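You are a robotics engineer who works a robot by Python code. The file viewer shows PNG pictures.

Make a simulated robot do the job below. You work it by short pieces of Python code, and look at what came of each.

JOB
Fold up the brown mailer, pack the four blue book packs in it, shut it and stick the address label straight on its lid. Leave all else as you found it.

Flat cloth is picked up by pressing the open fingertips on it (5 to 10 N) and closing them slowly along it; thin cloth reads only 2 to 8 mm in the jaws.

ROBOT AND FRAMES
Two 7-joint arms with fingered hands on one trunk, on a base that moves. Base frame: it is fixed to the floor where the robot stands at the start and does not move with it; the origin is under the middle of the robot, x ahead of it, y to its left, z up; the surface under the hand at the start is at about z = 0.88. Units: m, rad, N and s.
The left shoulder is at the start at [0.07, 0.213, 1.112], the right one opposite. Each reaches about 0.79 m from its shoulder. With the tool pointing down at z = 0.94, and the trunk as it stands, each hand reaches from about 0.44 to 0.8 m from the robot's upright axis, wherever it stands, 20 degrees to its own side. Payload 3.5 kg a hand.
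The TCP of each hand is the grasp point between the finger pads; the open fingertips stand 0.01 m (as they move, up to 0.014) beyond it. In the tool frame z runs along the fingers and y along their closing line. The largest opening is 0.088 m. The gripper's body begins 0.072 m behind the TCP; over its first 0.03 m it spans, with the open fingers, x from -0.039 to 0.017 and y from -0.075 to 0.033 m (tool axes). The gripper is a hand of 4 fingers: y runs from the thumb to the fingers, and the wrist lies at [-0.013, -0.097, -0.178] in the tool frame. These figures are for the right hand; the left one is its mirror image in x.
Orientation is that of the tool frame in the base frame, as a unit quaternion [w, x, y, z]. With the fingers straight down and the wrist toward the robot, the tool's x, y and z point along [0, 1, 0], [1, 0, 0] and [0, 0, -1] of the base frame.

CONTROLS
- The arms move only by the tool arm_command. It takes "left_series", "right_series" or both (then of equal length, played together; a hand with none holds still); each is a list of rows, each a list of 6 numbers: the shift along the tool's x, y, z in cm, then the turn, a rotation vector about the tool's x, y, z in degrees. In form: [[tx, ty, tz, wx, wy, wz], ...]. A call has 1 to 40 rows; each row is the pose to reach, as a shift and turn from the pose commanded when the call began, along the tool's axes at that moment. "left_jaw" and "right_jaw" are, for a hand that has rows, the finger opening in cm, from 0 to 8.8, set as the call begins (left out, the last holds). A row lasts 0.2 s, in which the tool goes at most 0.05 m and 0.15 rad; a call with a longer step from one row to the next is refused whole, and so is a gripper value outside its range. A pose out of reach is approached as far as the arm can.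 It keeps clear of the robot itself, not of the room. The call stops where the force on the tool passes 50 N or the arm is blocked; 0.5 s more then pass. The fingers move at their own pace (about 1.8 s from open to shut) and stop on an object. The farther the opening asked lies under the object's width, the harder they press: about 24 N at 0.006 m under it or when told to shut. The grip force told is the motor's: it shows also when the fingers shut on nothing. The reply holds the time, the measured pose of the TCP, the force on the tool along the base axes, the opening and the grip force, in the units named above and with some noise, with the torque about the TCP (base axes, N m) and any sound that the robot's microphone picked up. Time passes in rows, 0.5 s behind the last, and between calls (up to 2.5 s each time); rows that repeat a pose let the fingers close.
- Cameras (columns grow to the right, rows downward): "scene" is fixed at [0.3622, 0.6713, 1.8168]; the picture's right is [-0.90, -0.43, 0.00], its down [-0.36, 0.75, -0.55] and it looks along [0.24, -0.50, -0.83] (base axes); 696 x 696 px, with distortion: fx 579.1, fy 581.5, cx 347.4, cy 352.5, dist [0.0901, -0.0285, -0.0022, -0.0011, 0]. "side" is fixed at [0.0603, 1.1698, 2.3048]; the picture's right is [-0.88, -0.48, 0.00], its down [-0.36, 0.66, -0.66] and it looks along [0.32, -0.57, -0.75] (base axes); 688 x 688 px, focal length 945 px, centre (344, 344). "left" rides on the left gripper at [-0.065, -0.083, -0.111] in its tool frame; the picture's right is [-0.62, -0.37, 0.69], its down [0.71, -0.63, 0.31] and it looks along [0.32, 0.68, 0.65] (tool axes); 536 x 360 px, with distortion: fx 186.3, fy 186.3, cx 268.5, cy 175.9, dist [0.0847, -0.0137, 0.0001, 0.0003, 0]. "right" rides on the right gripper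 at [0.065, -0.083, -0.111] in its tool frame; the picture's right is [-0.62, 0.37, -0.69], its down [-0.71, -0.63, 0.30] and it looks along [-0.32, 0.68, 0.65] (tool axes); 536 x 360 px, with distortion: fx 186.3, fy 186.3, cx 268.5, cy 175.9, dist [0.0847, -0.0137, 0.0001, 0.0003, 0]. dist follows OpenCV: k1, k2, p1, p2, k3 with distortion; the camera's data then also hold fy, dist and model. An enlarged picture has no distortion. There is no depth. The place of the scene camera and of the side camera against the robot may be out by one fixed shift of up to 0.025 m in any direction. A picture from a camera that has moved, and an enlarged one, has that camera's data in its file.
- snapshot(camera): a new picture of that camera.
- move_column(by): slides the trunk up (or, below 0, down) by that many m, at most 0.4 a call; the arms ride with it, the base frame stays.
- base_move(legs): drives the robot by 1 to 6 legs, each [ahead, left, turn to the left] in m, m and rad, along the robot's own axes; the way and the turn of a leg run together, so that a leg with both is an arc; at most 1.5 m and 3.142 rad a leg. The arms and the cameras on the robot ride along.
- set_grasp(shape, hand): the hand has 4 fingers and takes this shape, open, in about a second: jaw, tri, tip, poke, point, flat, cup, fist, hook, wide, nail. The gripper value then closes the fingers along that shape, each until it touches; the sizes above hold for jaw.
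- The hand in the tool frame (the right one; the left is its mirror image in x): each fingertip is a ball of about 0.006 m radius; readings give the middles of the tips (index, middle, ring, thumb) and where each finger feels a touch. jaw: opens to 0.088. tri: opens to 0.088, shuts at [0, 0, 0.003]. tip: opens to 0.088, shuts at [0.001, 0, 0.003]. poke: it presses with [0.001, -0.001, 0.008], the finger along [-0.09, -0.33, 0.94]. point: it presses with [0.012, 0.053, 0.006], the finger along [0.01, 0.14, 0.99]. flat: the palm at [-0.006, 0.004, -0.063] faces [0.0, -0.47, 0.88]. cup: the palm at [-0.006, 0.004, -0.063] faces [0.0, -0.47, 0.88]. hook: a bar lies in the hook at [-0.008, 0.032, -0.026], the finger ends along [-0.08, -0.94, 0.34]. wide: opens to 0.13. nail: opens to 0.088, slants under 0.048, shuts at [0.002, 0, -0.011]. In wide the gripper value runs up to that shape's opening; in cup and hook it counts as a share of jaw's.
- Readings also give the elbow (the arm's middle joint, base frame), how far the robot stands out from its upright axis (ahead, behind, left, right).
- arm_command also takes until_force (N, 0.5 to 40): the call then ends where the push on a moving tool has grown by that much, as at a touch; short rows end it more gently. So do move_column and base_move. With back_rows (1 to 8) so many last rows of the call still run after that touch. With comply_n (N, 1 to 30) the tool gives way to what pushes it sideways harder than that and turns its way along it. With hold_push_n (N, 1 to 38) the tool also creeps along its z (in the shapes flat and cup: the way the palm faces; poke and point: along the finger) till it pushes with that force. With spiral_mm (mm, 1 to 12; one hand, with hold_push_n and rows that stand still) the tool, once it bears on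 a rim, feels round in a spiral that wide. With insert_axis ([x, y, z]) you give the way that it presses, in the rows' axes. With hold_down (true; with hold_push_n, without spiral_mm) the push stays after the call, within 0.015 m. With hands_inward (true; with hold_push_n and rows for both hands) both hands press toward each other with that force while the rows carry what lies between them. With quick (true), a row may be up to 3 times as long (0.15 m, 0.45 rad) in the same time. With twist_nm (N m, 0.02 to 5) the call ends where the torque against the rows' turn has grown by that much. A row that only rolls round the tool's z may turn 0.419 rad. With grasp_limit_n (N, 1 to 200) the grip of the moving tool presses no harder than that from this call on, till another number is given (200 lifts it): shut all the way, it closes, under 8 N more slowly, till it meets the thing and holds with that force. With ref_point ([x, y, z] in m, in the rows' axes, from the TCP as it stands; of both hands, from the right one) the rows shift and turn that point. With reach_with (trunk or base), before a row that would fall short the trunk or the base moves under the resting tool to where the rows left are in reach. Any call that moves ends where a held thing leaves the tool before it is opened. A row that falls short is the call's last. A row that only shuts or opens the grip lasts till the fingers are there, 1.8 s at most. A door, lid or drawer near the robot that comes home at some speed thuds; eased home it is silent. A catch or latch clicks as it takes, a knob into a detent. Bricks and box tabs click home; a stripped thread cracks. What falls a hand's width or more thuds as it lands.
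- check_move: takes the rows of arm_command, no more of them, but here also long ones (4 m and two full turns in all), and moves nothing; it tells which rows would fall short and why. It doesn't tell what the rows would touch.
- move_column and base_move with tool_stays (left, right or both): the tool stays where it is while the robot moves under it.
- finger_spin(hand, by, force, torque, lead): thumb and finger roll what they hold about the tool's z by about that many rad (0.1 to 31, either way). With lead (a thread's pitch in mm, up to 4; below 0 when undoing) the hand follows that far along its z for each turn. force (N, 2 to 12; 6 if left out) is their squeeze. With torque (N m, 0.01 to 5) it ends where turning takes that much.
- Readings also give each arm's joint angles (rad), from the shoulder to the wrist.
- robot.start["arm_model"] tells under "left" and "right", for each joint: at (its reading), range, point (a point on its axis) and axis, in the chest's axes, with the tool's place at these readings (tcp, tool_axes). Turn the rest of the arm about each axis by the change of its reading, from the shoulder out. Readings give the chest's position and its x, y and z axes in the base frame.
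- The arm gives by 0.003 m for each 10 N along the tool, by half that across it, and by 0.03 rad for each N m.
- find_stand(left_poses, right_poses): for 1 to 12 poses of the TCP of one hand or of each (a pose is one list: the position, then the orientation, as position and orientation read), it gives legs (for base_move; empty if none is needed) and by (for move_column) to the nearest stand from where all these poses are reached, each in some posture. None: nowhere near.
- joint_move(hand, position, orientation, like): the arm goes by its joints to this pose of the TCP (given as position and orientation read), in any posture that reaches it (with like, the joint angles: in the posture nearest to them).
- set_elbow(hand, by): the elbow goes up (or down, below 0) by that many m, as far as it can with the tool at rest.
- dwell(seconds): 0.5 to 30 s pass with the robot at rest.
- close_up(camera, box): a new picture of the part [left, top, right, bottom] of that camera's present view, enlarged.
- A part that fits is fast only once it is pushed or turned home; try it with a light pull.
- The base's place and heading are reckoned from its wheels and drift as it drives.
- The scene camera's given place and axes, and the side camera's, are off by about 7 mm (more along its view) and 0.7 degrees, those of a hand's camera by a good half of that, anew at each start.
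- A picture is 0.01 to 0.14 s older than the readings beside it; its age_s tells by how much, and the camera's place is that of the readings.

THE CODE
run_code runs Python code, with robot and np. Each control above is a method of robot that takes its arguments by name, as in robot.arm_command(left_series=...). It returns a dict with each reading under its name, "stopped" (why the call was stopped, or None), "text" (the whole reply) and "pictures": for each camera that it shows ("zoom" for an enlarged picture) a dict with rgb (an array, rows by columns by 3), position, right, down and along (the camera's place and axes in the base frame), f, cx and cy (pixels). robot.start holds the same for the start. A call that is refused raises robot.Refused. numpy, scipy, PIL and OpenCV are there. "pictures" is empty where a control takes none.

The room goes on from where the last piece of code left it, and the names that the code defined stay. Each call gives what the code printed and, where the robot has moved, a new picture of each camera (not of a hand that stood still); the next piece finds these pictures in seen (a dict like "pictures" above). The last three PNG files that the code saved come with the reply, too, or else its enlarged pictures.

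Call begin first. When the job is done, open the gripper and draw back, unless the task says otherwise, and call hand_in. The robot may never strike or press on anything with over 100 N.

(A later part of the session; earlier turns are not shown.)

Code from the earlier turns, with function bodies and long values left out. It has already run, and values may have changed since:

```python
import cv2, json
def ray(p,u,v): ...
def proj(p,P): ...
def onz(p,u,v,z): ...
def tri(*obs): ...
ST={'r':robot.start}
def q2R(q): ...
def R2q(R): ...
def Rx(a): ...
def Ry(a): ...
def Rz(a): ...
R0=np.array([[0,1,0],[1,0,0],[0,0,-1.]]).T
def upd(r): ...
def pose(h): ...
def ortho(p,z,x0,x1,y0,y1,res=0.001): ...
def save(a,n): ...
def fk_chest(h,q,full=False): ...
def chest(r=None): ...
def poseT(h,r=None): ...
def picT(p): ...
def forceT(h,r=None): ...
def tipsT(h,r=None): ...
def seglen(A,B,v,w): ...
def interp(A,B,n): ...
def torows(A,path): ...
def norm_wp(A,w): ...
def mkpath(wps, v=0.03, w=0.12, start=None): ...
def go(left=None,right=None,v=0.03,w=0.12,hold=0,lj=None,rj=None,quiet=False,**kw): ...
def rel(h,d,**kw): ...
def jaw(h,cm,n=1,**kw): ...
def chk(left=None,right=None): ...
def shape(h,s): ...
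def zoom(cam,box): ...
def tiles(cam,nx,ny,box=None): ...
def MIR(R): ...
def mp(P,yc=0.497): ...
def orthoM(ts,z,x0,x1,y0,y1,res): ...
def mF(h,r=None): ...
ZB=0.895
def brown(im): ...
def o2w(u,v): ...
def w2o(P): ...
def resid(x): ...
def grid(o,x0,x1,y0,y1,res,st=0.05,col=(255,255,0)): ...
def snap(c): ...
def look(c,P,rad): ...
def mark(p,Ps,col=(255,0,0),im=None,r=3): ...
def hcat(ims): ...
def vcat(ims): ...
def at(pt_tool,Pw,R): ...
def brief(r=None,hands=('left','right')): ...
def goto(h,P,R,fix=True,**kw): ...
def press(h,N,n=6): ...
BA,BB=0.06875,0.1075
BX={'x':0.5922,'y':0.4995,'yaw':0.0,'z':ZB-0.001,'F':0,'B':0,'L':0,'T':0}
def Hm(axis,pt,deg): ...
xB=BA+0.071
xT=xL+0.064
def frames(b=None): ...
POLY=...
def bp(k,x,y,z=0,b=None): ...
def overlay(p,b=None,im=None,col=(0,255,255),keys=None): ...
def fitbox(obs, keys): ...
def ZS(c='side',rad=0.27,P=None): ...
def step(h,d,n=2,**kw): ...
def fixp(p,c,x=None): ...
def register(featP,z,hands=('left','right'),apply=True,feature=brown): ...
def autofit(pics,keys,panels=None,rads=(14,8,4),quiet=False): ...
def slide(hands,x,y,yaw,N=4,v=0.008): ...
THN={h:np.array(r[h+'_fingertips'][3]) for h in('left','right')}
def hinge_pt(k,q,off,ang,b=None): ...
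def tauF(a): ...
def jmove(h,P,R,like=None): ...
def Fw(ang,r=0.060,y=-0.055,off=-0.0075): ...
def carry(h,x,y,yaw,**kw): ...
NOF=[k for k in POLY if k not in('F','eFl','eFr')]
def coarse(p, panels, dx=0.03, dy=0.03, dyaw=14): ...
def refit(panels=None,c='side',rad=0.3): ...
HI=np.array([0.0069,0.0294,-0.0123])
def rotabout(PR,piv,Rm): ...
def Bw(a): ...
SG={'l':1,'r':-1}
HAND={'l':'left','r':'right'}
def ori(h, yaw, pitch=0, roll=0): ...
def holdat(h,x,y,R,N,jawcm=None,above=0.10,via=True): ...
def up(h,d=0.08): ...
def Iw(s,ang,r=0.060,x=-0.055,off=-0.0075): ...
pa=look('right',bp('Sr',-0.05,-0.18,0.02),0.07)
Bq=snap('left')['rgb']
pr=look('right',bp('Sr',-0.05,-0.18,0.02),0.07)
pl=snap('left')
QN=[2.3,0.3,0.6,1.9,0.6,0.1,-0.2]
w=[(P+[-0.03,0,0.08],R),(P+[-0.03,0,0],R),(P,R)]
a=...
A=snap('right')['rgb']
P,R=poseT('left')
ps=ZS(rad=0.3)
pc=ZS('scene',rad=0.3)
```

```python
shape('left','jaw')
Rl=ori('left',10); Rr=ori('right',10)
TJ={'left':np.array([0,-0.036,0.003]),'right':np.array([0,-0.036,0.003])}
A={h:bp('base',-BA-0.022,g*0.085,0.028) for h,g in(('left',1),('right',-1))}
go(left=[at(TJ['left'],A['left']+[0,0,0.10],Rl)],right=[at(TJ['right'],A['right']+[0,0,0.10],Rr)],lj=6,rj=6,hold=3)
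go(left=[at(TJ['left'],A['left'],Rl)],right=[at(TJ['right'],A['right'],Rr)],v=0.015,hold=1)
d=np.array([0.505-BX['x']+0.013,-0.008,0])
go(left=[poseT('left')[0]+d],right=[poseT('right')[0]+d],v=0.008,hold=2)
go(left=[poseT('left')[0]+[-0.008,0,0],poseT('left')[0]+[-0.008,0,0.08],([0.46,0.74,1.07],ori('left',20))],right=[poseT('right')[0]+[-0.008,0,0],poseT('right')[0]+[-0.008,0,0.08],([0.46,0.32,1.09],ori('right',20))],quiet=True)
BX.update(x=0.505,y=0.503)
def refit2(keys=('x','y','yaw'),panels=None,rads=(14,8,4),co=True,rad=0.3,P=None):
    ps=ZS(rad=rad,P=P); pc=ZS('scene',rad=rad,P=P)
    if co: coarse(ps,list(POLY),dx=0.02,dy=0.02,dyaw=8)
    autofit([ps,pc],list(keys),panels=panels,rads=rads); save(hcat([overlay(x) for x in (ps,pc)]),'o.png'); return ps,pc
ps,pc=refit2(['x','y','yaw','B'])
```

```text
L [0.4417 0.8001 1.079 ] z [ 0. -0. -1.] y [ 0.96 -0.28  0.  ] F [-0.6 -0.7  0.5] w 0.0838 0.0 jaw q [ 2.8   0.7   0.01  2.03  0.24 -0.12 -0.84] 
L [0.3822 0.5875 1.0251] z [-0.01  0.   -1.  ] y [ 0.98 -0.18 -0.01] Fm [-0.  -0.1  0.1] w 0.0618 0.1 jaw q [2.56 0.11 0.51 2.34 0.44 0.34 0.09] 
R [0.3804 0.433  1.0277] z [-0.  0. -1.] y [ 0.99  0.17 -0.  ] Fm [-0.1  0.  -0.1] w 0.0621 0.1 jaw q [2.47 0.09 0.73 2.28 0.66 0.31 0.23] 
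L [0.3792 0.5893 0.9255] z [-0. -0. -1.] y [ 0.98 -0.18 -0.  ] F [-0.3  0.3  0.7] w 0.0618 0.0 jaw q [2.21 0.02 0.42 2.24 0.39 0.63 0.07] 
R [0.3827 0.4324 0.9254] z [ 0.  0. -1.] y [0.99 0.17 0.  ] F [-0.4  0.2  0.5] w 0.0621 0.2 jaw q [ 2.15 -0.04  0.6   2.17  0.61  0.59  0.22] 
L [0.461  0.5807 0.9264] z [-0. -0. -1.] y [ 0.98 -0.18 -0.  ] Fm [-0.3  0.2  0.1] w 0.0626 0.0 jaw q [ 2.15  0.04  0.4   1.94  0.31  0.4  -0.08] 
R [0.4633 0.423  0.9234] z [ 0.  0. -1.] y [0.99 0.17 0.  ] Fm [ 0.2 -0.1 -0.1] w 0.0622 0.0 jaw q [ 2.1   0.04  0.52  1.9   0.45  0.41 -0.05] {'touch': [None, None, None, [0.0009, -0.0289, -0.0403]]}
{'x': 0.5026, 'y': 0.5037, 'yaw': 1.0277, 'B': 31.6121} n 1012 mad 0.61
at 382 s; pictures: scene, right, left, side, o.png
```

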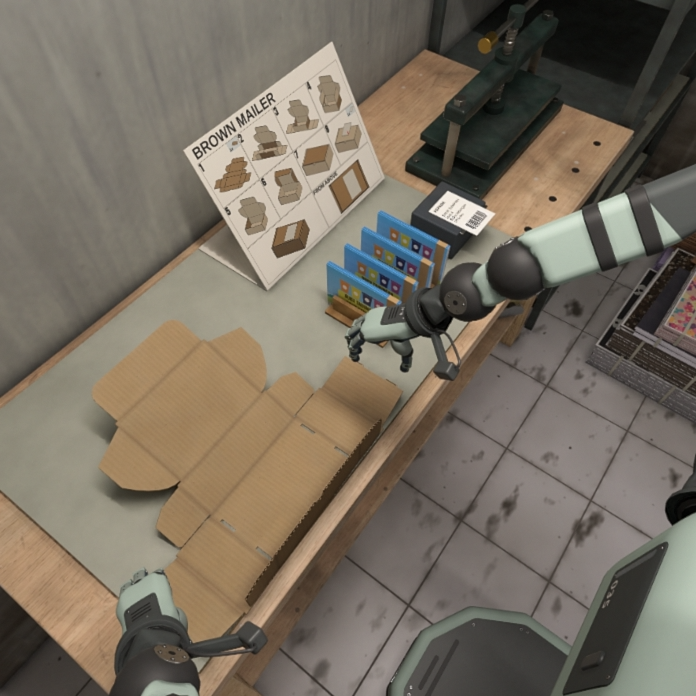

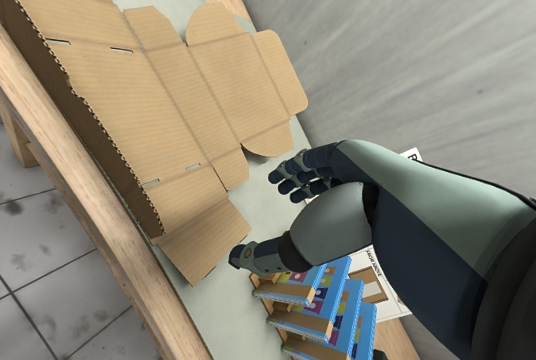

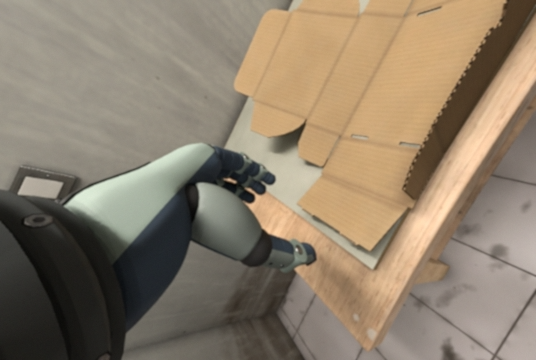

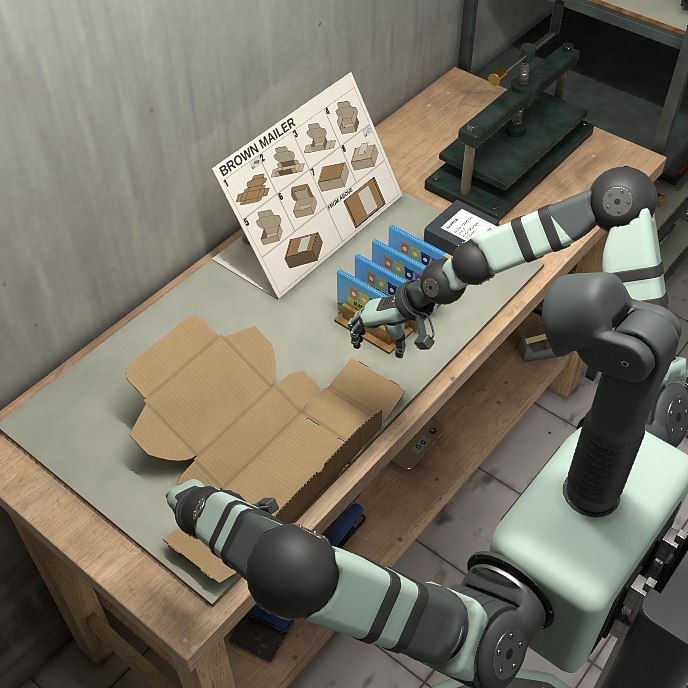

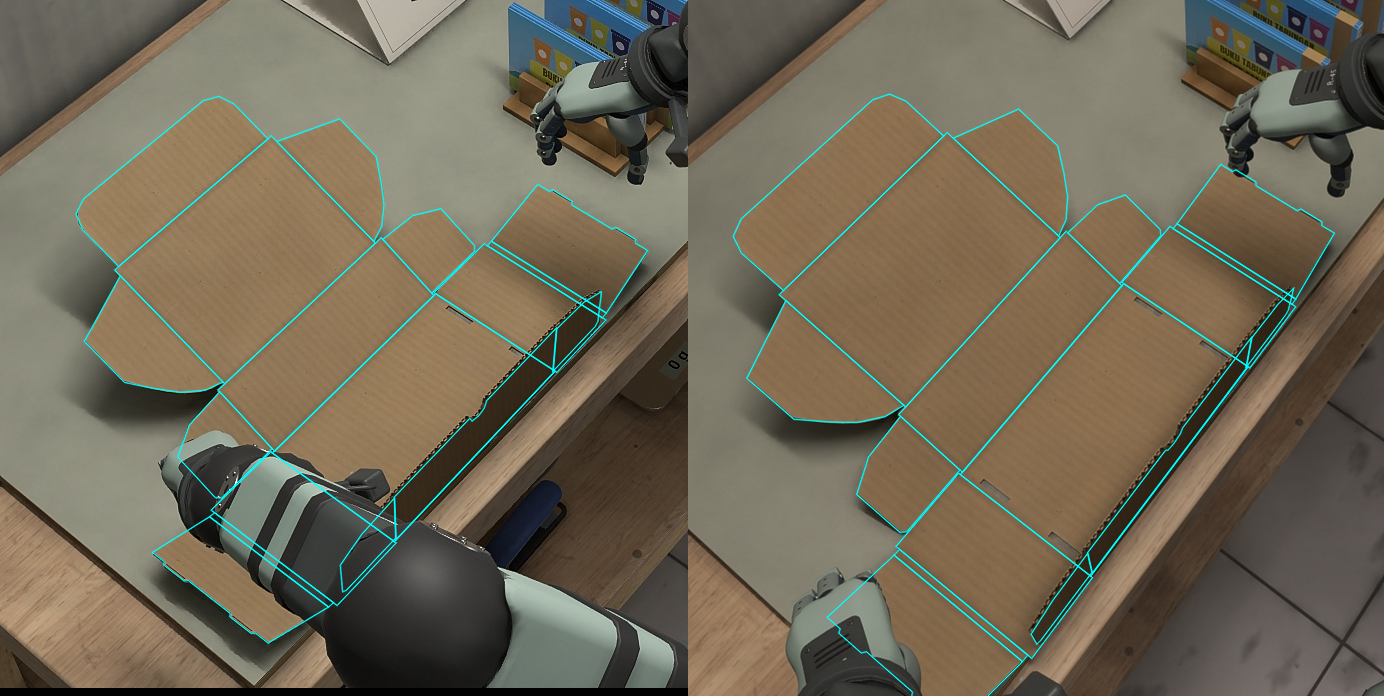

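```python
r=upd(robot.base_move(legs=[[0.10,0,0]])); print(r['robot x, y, heading'],r['stopped'])
fp=[bp(k,*q) for k,q in [('Sr',(.0705,-.1795)),('Sr',(-.0705,-.1795)),('Sl',(.0705,.1795)),('base',(.036,-.101)),('base',(.036,.101)),('base',(-.036,-.101)),('base',(BA,-.1075)),('base',(BA,.1075))]]
try: register(fp,ZB,apply=False)
except Exception as e: print('reg',e)
shape('right','hook')
holdat('left',-0.010,0.168,ori('left',80,15),20,jawcm=0,above=0.12)
def Tw(a,r=0.257,y=0.012):
    p=np.interp(a,[25,60,110,145],[8,10,-10,-25]); pv=bp('base',BA,y)
    d=Rz(BX['yaw'])@np.array([np.cos(np.radians(a)),0,np.sin(np.radians(a))])
    return at(HI,pv+r*d,ori('right',np.interp(a,[25,110],[8,15]),p))
E=bp('T',xT,0.012); aE=np.degrees(np.arctan2(E[2]-ZB,E[0]-bp('base',BA,0)[0])); print(E,aE)
W0=[(Tw(aE,0.285)[0]+[-0.1,-0.05,0.06],Tw(aE)[1]),(Tw(aE,0.285)[0]+[0,0,0.03],Tw(aE)[1]),Tw(aE-4,0.285),Tw(aE-4)]
chk(right=W0+[Tw(a) for a in range(40,146,15)])
```

```text
[0.1314, 0.4739, -0.176] None
n 2 shift mm [-1.75 -0.5 ] deg 0.9552228777974594 {'right': array([-0.,  0.])} mad 0.7960849531824243
R [0.5541 0.3238 1.0916] z [-0. -0. -1.] y [ 0.94  0.34 -0.  ] F [-0.3 -0.7  0.8] w 0.04 0.1 hook q [ 2.63  0.48  0.41  2.06  0.38 -0.02 -0.51] 
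L [0.4913 0.67   0.9033] z [ 0.06 -0.26 -0.96] y [ 0.18 -0.95  0.27] Fm [-3.8  4.9 16.8] w 0.0002 24.3 jaw q [ 1.96  0.67  0.16  1.74 -0.51 -0.44 -1.75] 
[0.808  0.5212 1.0232] 28.43510100692867
right hand would fall short: row 2, 3 (row 2: the arm is stretched; short by 0.007 m and 0.0 rad; another posture of the arm reaches the last pose; with reach_with the robot looks for a place from which the rows are in reach)
right fingertips at the last pose, as now bent (base frame): [[0.449, 0.438, 1.043], [0.451, 0.423, 1.037], [0.45, 0.408, 1.043], [0.465, 0.476, 1.057]]
at 395 s; pictures: scene, right, left, side, 496_zoom.png, 497_zoom.png, 498_zoom.png
```

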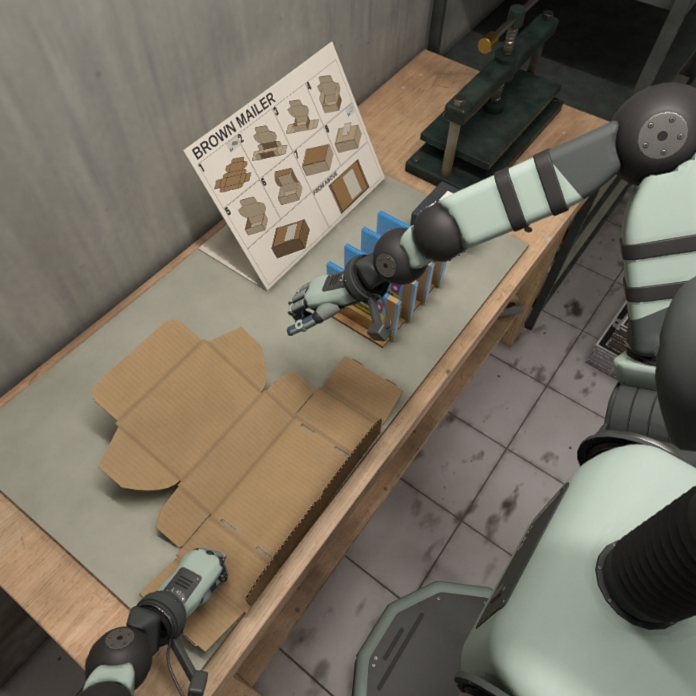

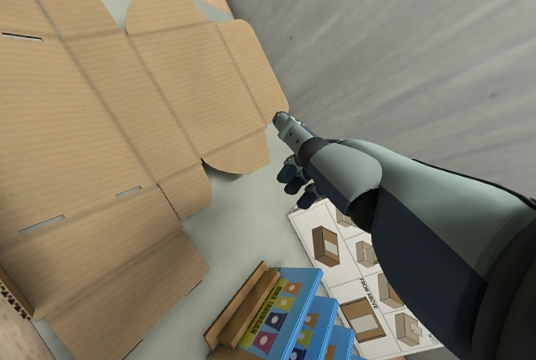

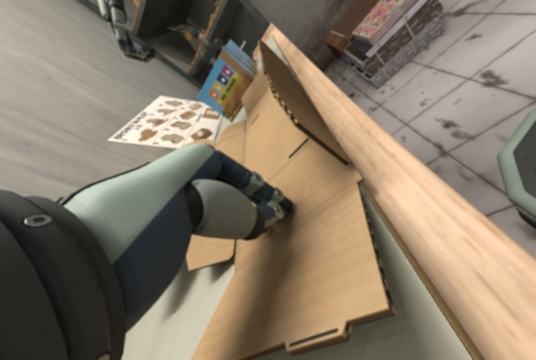

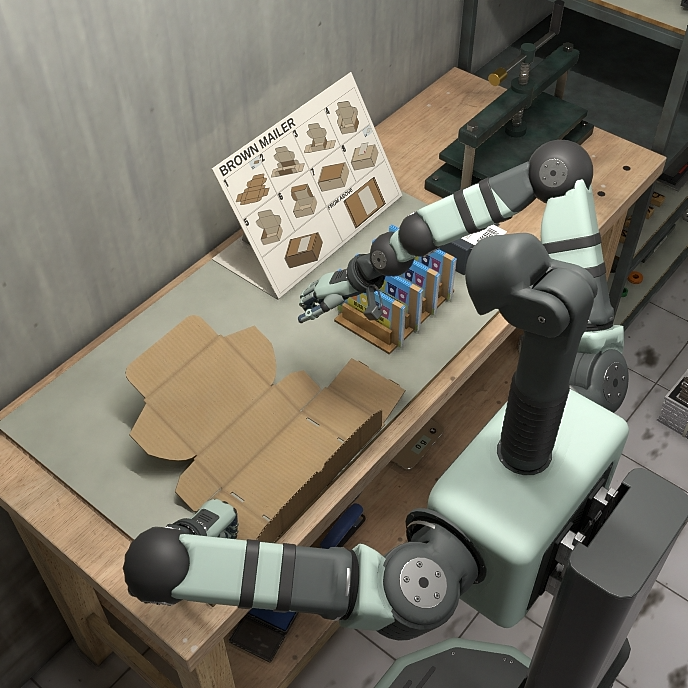

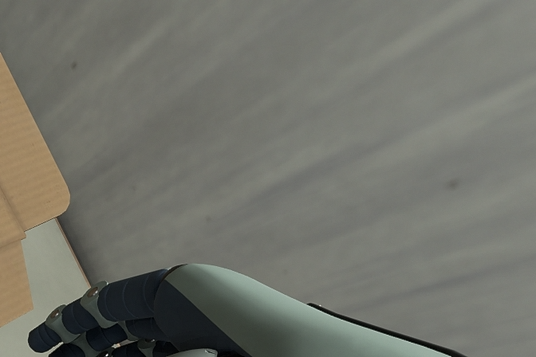

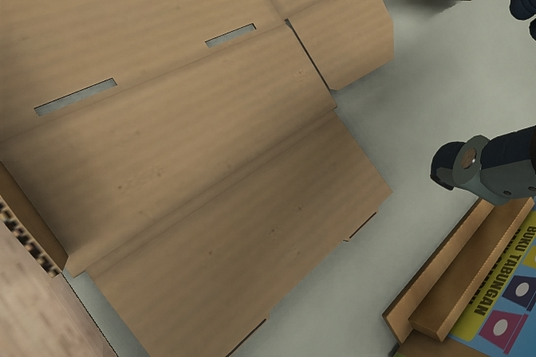

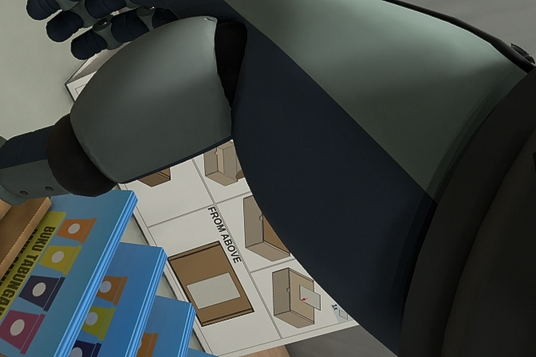

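```python
def Tw(a,r=0.257,y=-0.005):
    p=np.interp(a,[25,60,110,145],[14,10,-10,-25]); pv=bp('base',BA,y)
    d=Rz(BX['yaw'])@np.array([np.cos(np.radians(a)),0,np.sin(np.radians(a))])
    return at(HI,pv+r*d,ori('right',np.interp(a,[25,110],[5,15]),p))
W0=[(Tw(aE,0.283)[0]+[-0.1,-0.05,0.07],Tw(aE)[1]),(Tw(aE,0.283)[0]+[-0.005,0,0.035],Tw(aE)[1]),Tw(aE-1,0.283),Tw(aE-3.5,0.280),Tw(aE-3.5,0.259)]
r=chk(right=W0+[Tw(a) for a in range(40,146,15)])
if 'every row' in r['text']:
    go(right=W0[:2]); goto('right',*W0[1]); go(right=W0[2:],v=0.008,hold=2)
    E=bp('T',xT,0); T=tipsT('right')
    save(hcat([overlay(x,im=mark(x,T),keys=['T','L']) for x in (look('side',E,0.07),look('right',E,0.07))]),'o.png')
```

```text
every row is in reach
right fingertips at the last pose, as now bent (base frame): [[0.446, 0.421, 1.043], [0.448, 0.406, 1.037], [0.447, 0.391, 1.043], [0.462, 0.459, 1.057]]
R [0.7907 0.4943 1.0452] z [ 0.23  0.03 -0.97] y [0.97 0.11 0.24] F [ 0.2 -0.2  0. ] w 0.04 0.1 hook q [ 1.82 -0.26  0.47  0.62  0.45 -0.22 -0.27] 
R [0.791  0.4949 1.0446] z [ 0.23  0.03 -0.97] y [0.97 0.11 0.24] F [-0.2 -0.9 -0.1] w 0.04 0.0 hook q [ 1.82 -0.26  0.47  0.62  0.45 -0.22 -0.26] 
R [0.7821 0.4965 0.9832] z [ 0.24  0.03 -0.97] y [0.97 0.09 0.24] Fm [-0.2 -0.1  0. ] w 0.04 0.1 hook q [ 1.68 -0.24  0.56  0.61  0.48 -0.05 -0.35]
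at 401 s; pictures: scene, right, side, o.png
```

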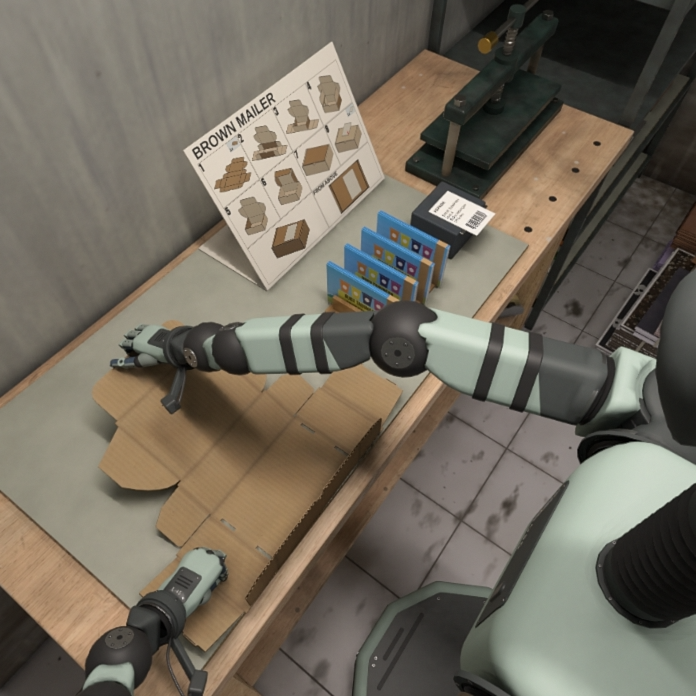

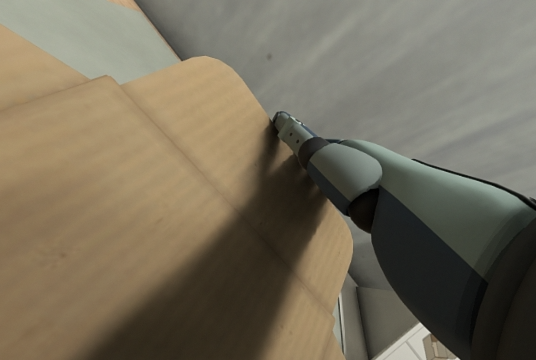

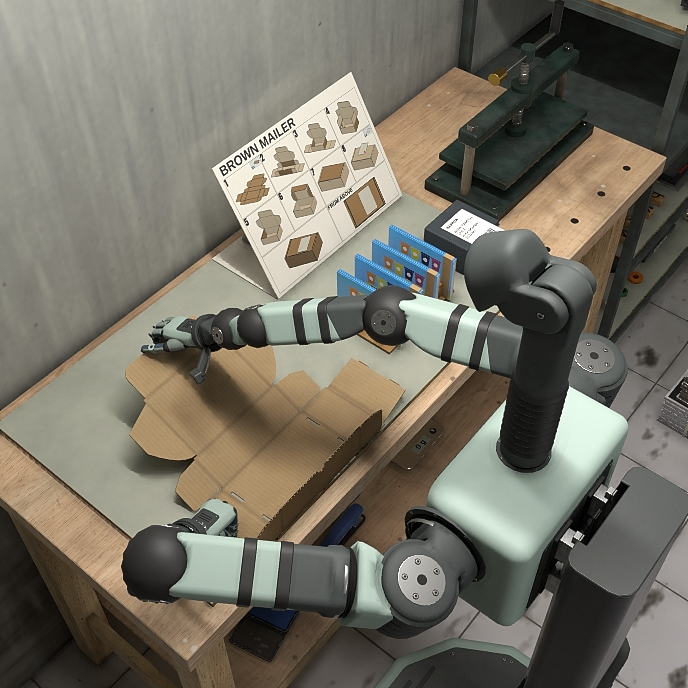

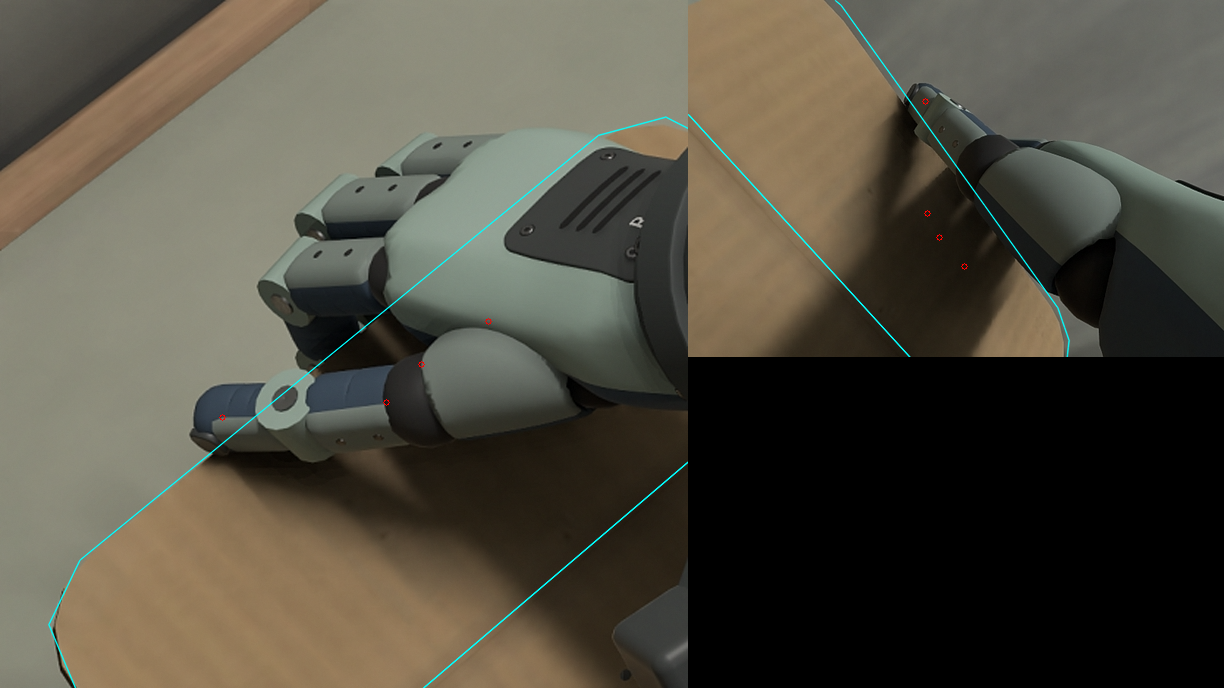

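```python
def rep(a):
    r=ST['r']; F=mF('right'); t=(F[0]*np.sin(np.radians(a))-F[2]*np.cos(np.radians(a))); print('  a',a,'tau',round(t*0.257,3),'rad',round(F[0]*np.cos(np.radians(a))+F[2]*np.sin(np.radians(a)),1),forceT('left').round(1)); return t
a_=aE-3.5
for a in (45,65,88,110):
    r=go(right=[Tw(x,np.interp(x,[25,60],[0.259,0.254])) for x in np.linspace(a_,a,5)[1:]],v=0.016,hold=3); a_=a
    t=rep(a)
    if r['stopped'] or np.linalg.norm(mF('right'))>6 or np.linalg.norm(mF('right'))<0.35: break
BX.update(B=a-9,L=13,T=3)
ps=ZS(rad=0.25,P=bp('base',0,0,0.1)); pc=ZS('scene',rad=0.25,P=bp('base',0,0,0.1))
save(hcat([overlay(x) for x in (ps,pc)]),'o.png')
```

```text
R [0.7255 0.4919 1.0583] z [ 0.2   0.02 -0.98] y [0.97 0.14 0.2 ] Fm [ 0.6 -0.2  0.1] w 0.04 0.1 hook q [ 2.05 -0.08  0.68  1.18  0.56  0.04 -0.26] 
  a 45 tau 0.077 rad 0.5 [-2.9  2.6 19.2]
R [0.6553 0.4882 1.1067] z [ 0.13  0.02 -0.99] y [0.97 0.18 0.14] Fm [ 0.5 -0.1 -0.6] w 0.04 0.1 hook q [ 2.29  0.02  0.76  1.52  0.63  0.01 -0.18] {'touch': [[0.0081, 0.0242, -0.0167], None, None, None]}
  a 65 tau 0.186 rad -0.3 [-2.1  2.2 21.1]
R [0.5518 0.4872 1.1357] z [-0.02 -0.01 -1.  ] y [ 0.97  0.23 -0.02] Fm [ 0.5  0.1 -0. ] w 0.04 0.0 hook q [ 2.49  0.12  0.9   1.83  0.75 -0.13 -0.08] {'touch': [[0.0082, 0.0227, -0.0127], None, None, None]}
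  a 88 tau 0.13 rad -0.0 [-2.3  2.7 20.8]
R [0.4588 0.4835 1.1261] z [-0.17 -0.05 -0.98] y [ 0.95  0.27 -0.18] Fm [0.5 0.  0.5] w 0.04 0.0 hook q [ 2.58  0.17  0.99  2.07  0.78 -0.24  0.06] {'touch': [[0.0095, 0.0238, -0.0072], None, None, None]}
  a 110 tau 0.159 rad 0.3 [-1.8  1.9 19.8]
at 412 s; pictures: scene, right, side, o.png
```

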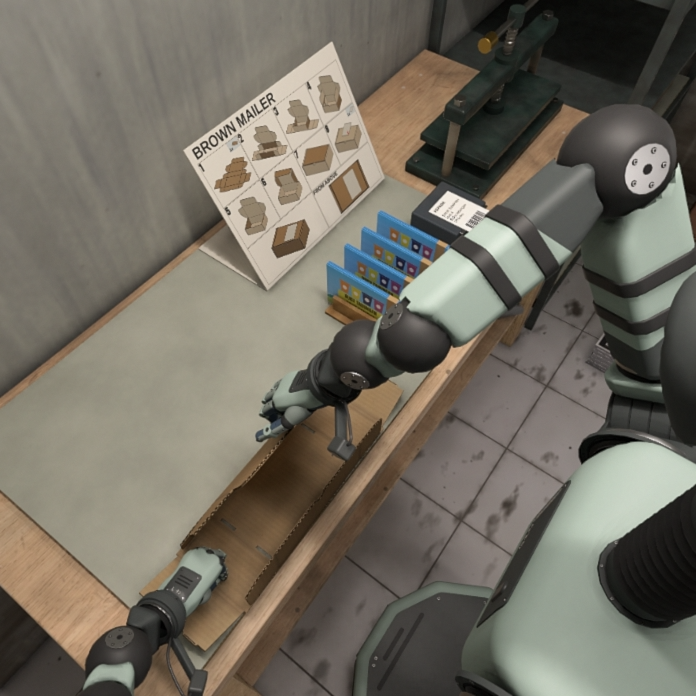

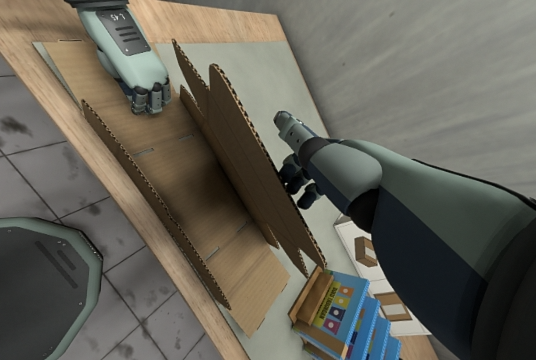

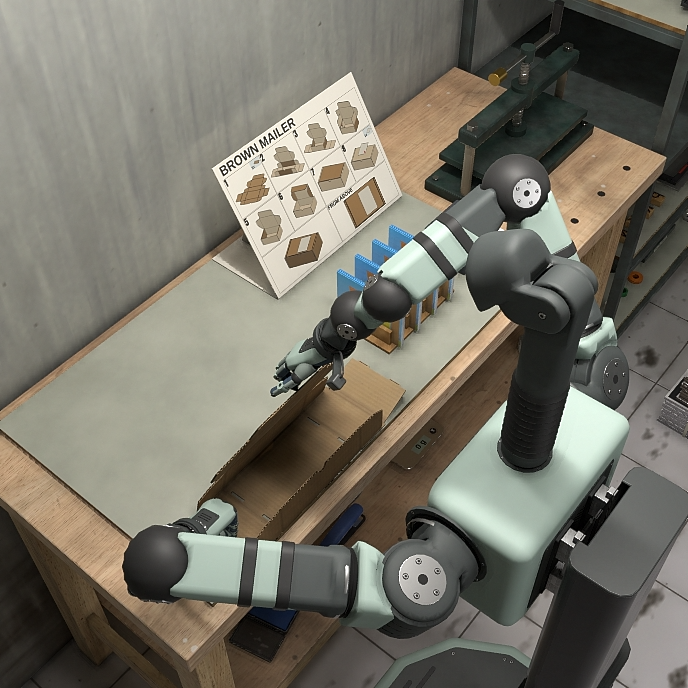

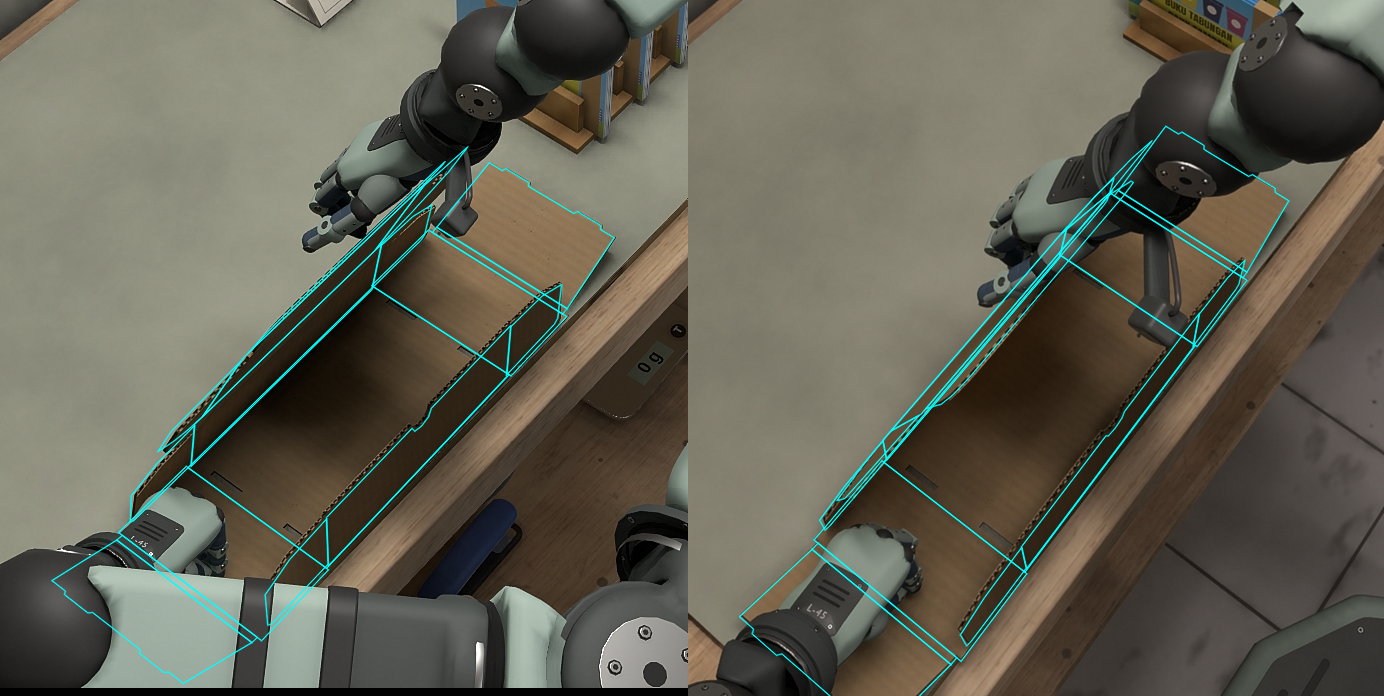

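```python
for a in (124,138):
    r=go(right=[Tw(x,0.254) for x in np.linspace(a_,a,4)[1:]],v=0.014,hold=3); a_=a
    t=rep(a)
    if r['stopped'] or np.linalg.norm(mF('right'))>5: break
BX.update(B=a-9,L=13,T=3)
pa=ZS(rad=0.25,P=bp('base',0,0,0.1)); A=overlay(pa); A2=overlay(snap('left'),keys=['B','eBl','L','Dl'])
go(right=[Tw(x,0.254) for x in np.linspace(a_,78,9)[1:]],v=0.016,hold=2)
P,R=poseT('right'); go(right=[(P+[0.012,0,0.0],R),(P+[0.012,0,0.045],R),([0.56,0.27,1.19],ori('right',20))],quiet=True)
BX.update(B=86,L=2,T=0)
ps,pc=refit2(['x','y','yaw','B','L'],co=False,rad=0.25,P=bp('base',0,0,0.1))
save(hcat([A,overlay(ps),overlay(pc)]),'o.png')
```

```text
R [0.3994 0.4811 1.1006] z [-0.26 -0.08 -0.96] y [ 0.93  0.26 -0.27] Fm [0.4 0.3 0.3] w 0.0398 0.0 hook q [ 2.58  0.16  1.06  2.22  0.8  -0.26  0.2 ] {'touch': [[0.0106, 0.025, -0.0082], None, None, None]}
  a 124 tau 0.126 rad 0.0 [-1.3  1.7 19.9]
R [0.3529 0.4808 1.0647] z [-0.36 -0.1  -0.93] y [ 0.89  0.26 -0.37] Fm [ 0.3 -0.2  0.7] w 0.0398 0.0 hook q [ 2.52  0.11  1.09  2.31  0.77 -0.24  0.32] {'touch': [None, [-0.0051, 0.0267, -0.0036], None, None]}
  a 138 tau 0.188 rad 0.3 [-1.6  1.1 20.3]
R [0.5998 0.4888 1.1278] z [ 0.05  0.   -1.  ] y [0.98 0.21 0.05] Fm [ 0.2 -0.3  0.2] w 0.0397 0.1 hook q [ 2.42  0.07  0.83  1.69  0.7  -0.08 -0.13] 
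{'x': 0.502, 'y': 0.5025, 'yaw': 0.9448, 'B': 94.8737, 'L': -12.9332} n 978 mad 0.94
at 424 s; pictures: scene, right, side
```

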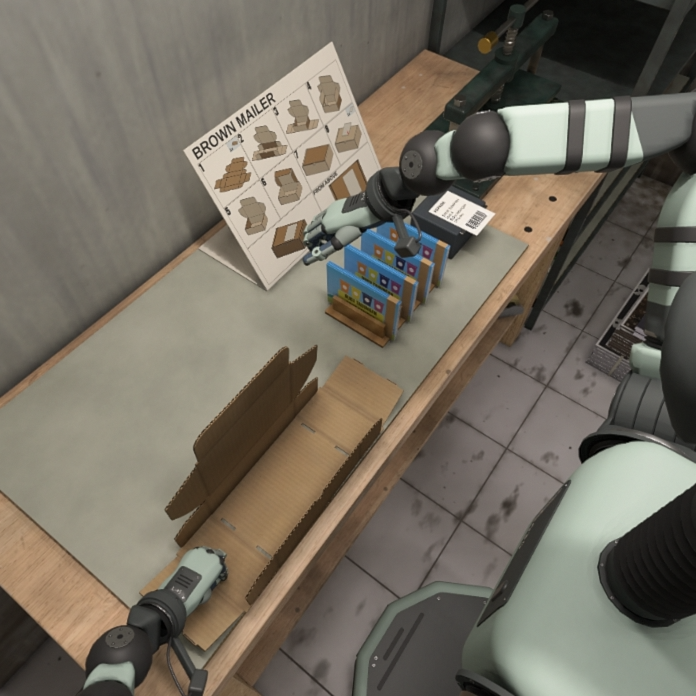

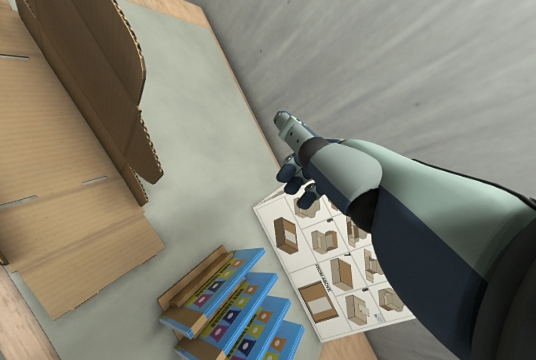

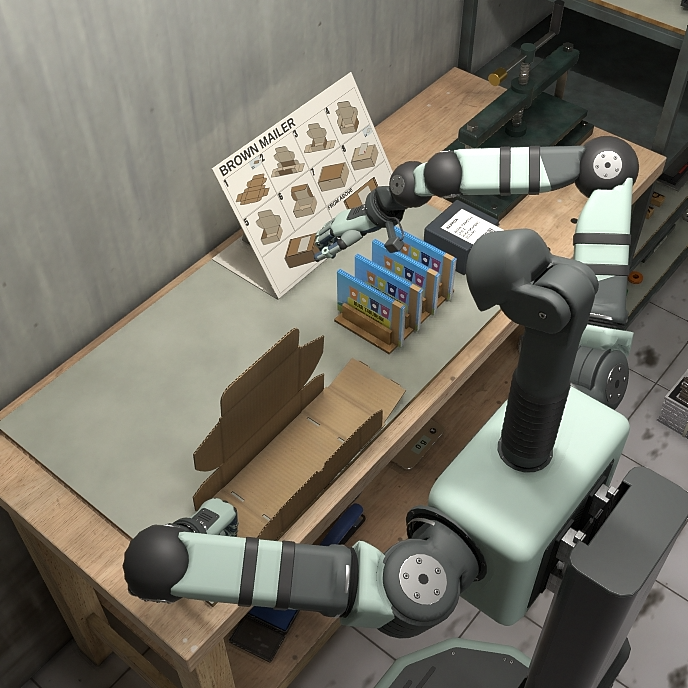

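```python
NS=[0]
def show(*ims):
    NS[0]+=1; save(hcat(list(ims)),'v%03d.png'%NS[0])
def refit2(keys=('x','y','yaw'),panels=None,rads=(14,8,4),co=False,rad=0.25,P=None,sh=True):
    P=bp('base',0,0,0.08) if P is None else P
    ps=ZS(rad=rad,P=P); pc=ZS('scene',rad=rad,P=P)
    if co: coarse(ps,list(POLY),dx=0.02,dy=0.02,dyaw=8)
    autofit([ps,pc],list(keys),panels=panels,rads=rads)
    if sh: show(overlay(ps),overlay(pc))
    return ps,pc
show(A,overlay(ps),overlay(pc))
pl=snap('left'); pr=snap('right'); show(overlay(pl,keys=['B','L','eBl','Dl']),overlay(pr,keys=['B','L','eBr','Dr','T']))
```

```text
at 424 s; pictures: v002.png
```

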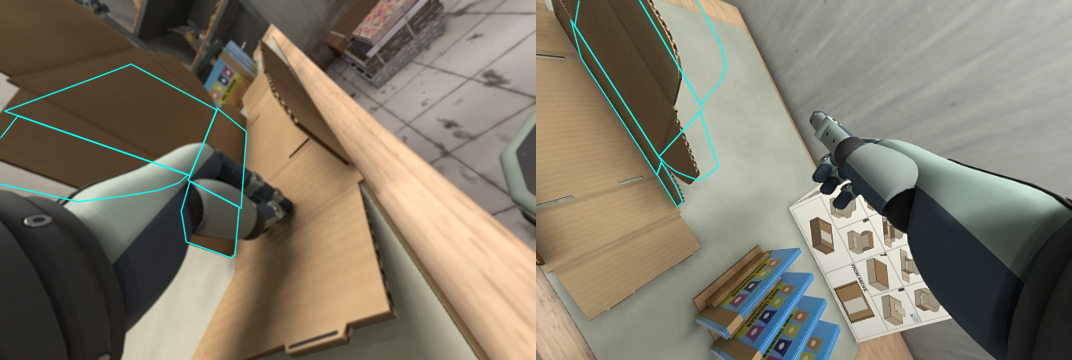

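```python
def show(*ims):
    im=hcat(list(ims))
    if im.shape[1]>1900: im=cv2.resize(im,(1900,int(im.shape[0]*1900/im.shape[1])),interpolation=cv2.INTER_AREA)
    NS[0]+=1; save(im,'v%03d.png'%NS[0])
BX.update(B=89,L=2,T=0)
prz=look('right',bp('B',xB,-0.12),0.09)
show(overlay(ps),overlay(pc)); show(A,overlay(prz,keys=['B','L','eBr','Dr','T']))
```

```text
at 424 s; pictures: v003.png, v004.png
```

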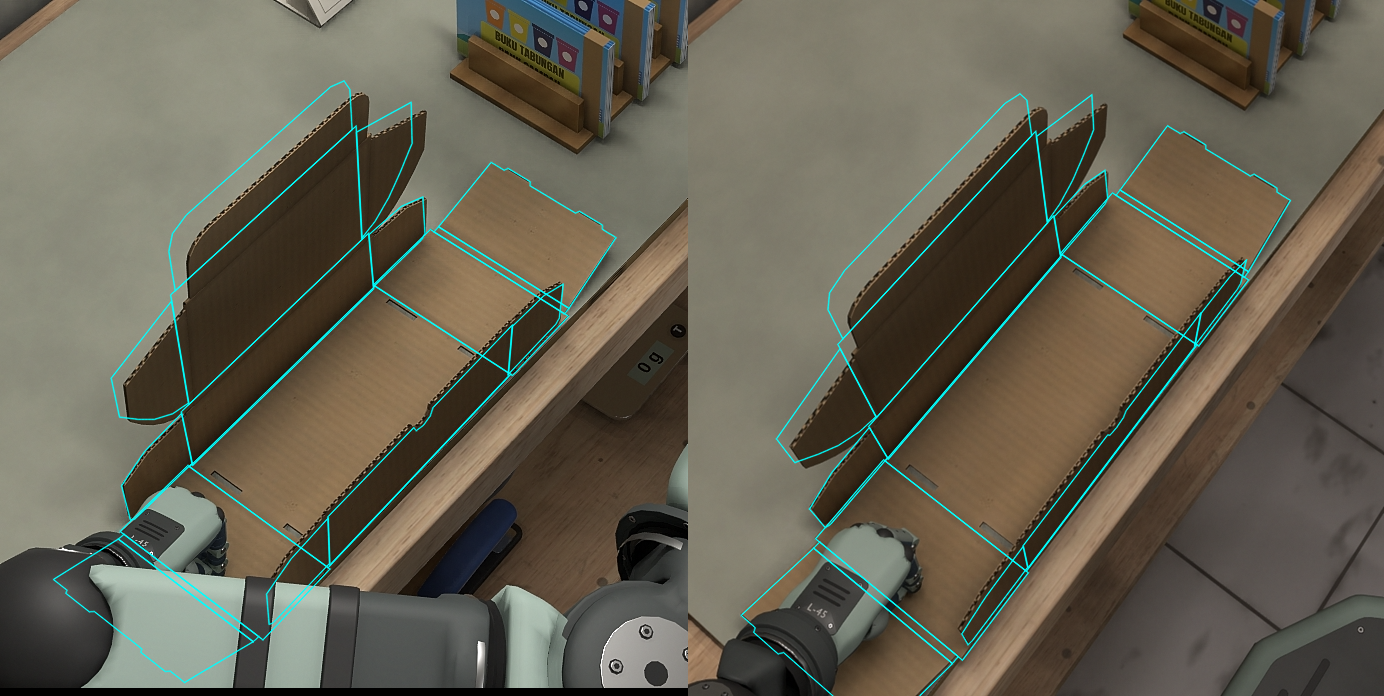

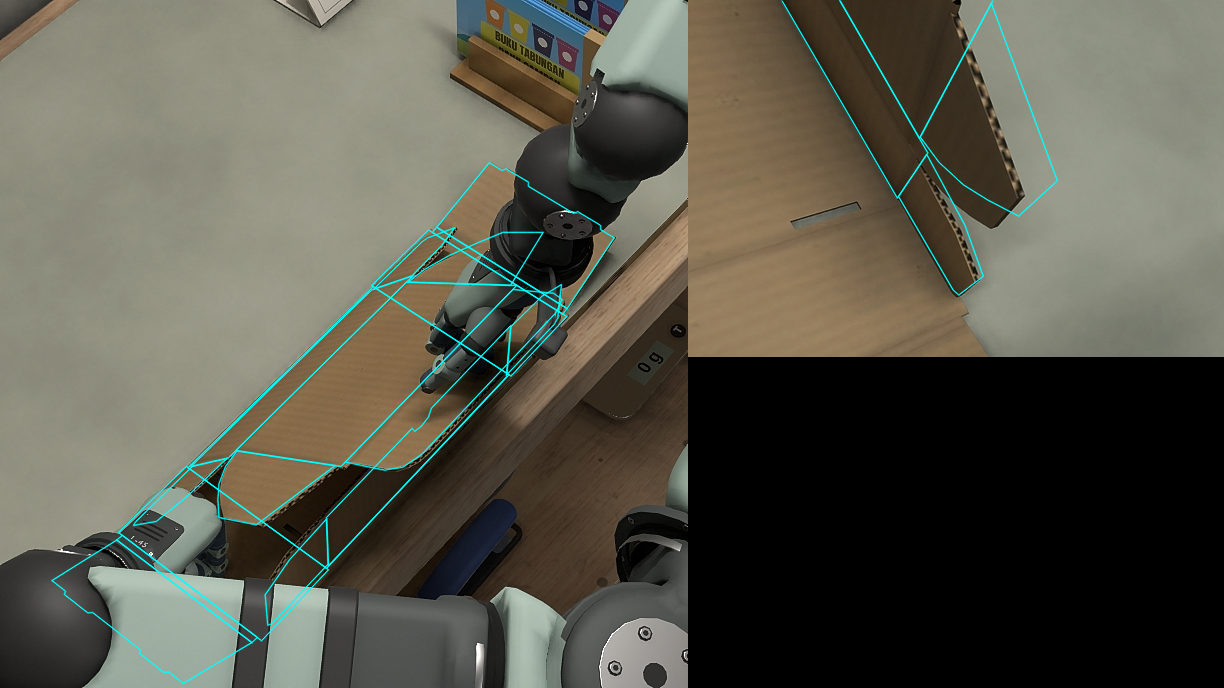

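```python
HKN=np.array([-0.008,0.060,-0.028])
def Kw(a,r=0.235,y=0.0):
    pv=bp('base',BA,y); d=Rz(BX['yaw'])@np.array([np.cos(np.radians(a)),0,np.sin(np.radians(a))])
    return at(HKN,pv+r*d,ori('right',5,np.interp(a,[50,105],[12,0])))
go(right=[([0.45,0.30,1.17],ori('right',10)),Kw(104)])
for a in (85,70,58):
    go(right=[Kw(x) for x in (a+10,a+5,a)],v=0.015,hold=3); rep(a)
go(right=[Kw(x) for x in (70,80,90,100)],v=0.015,hold=2)
go(right=[([0.45,0.28,1.15],ori('right',15))],quiet=True)
BX.update(B=85,L=0); ps,pc=refit2(['B','L'],panels=['L','T','Dl','Dr','eBl','eBr'],rads=(16,8,4))
```

```text
R [0.4538 0.5055 1.0924] z [ 0. -0. -1.] y [0.99 0.11 0.  ] F [ 0.4 -0.8  0.3] w 0.0397 0.0 hook q [2.47 0.03 1.13 2.17 1.03 0.06 0.42] 
R [0.532  0.5056 1.0967] z [ 0.07  0.   -1.  ] y [0.99 0.1  0.07] Fm [ 0.  -0.3 -0.1] w 0.0397 0.1 hook q [2.39 0.03 1.   1.93 0.94 0.11 0.2 ] 
  a 85 tau 0.009 rad -0.1 [-2.4  2.  19.5]
R [0.597  0.5082 1.079 ] z [ 0.13  0.02 -0.99] y [0.99 0.11 0.13] Fm [ 0.   0.2 -0. ] w 0.0397 0.1 hook q [ 2.28 -0.    0.9   1.72  0.84  0.17  0.05] 
  a 70 tau 0.014 rad -0.0 [-2.3  1.7 20.8]
R [0.6382 0.5057 1.0556] z [ 0.18  0.02 -0.98] y [0.98 0.1  0.18] Fm [-0.2  0.1  0.4] w 0.04 0.1 hook q [ 2.17 -0.04  0.82  1.58  0.75  0.23 -0.04] 
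  a 58 tau -0.091 rad 0.2 [-1.6  1.6 20.8]
R [0.4696 0.5066 1.0974] z [ 0.02 -0.   -1.  ] y [0.99 0.1  0.02] Fm [ 0.1 -0.3  0.2] w 0.04 0.3 hook q [2.46 0.03 1.1  2.11 1.01 0.06 0.38] 
{'B': 68.7526, 'L': 25.8284} n 144 mad 1.02
at 439 s; pictures: scene, right, side, v005.png
```

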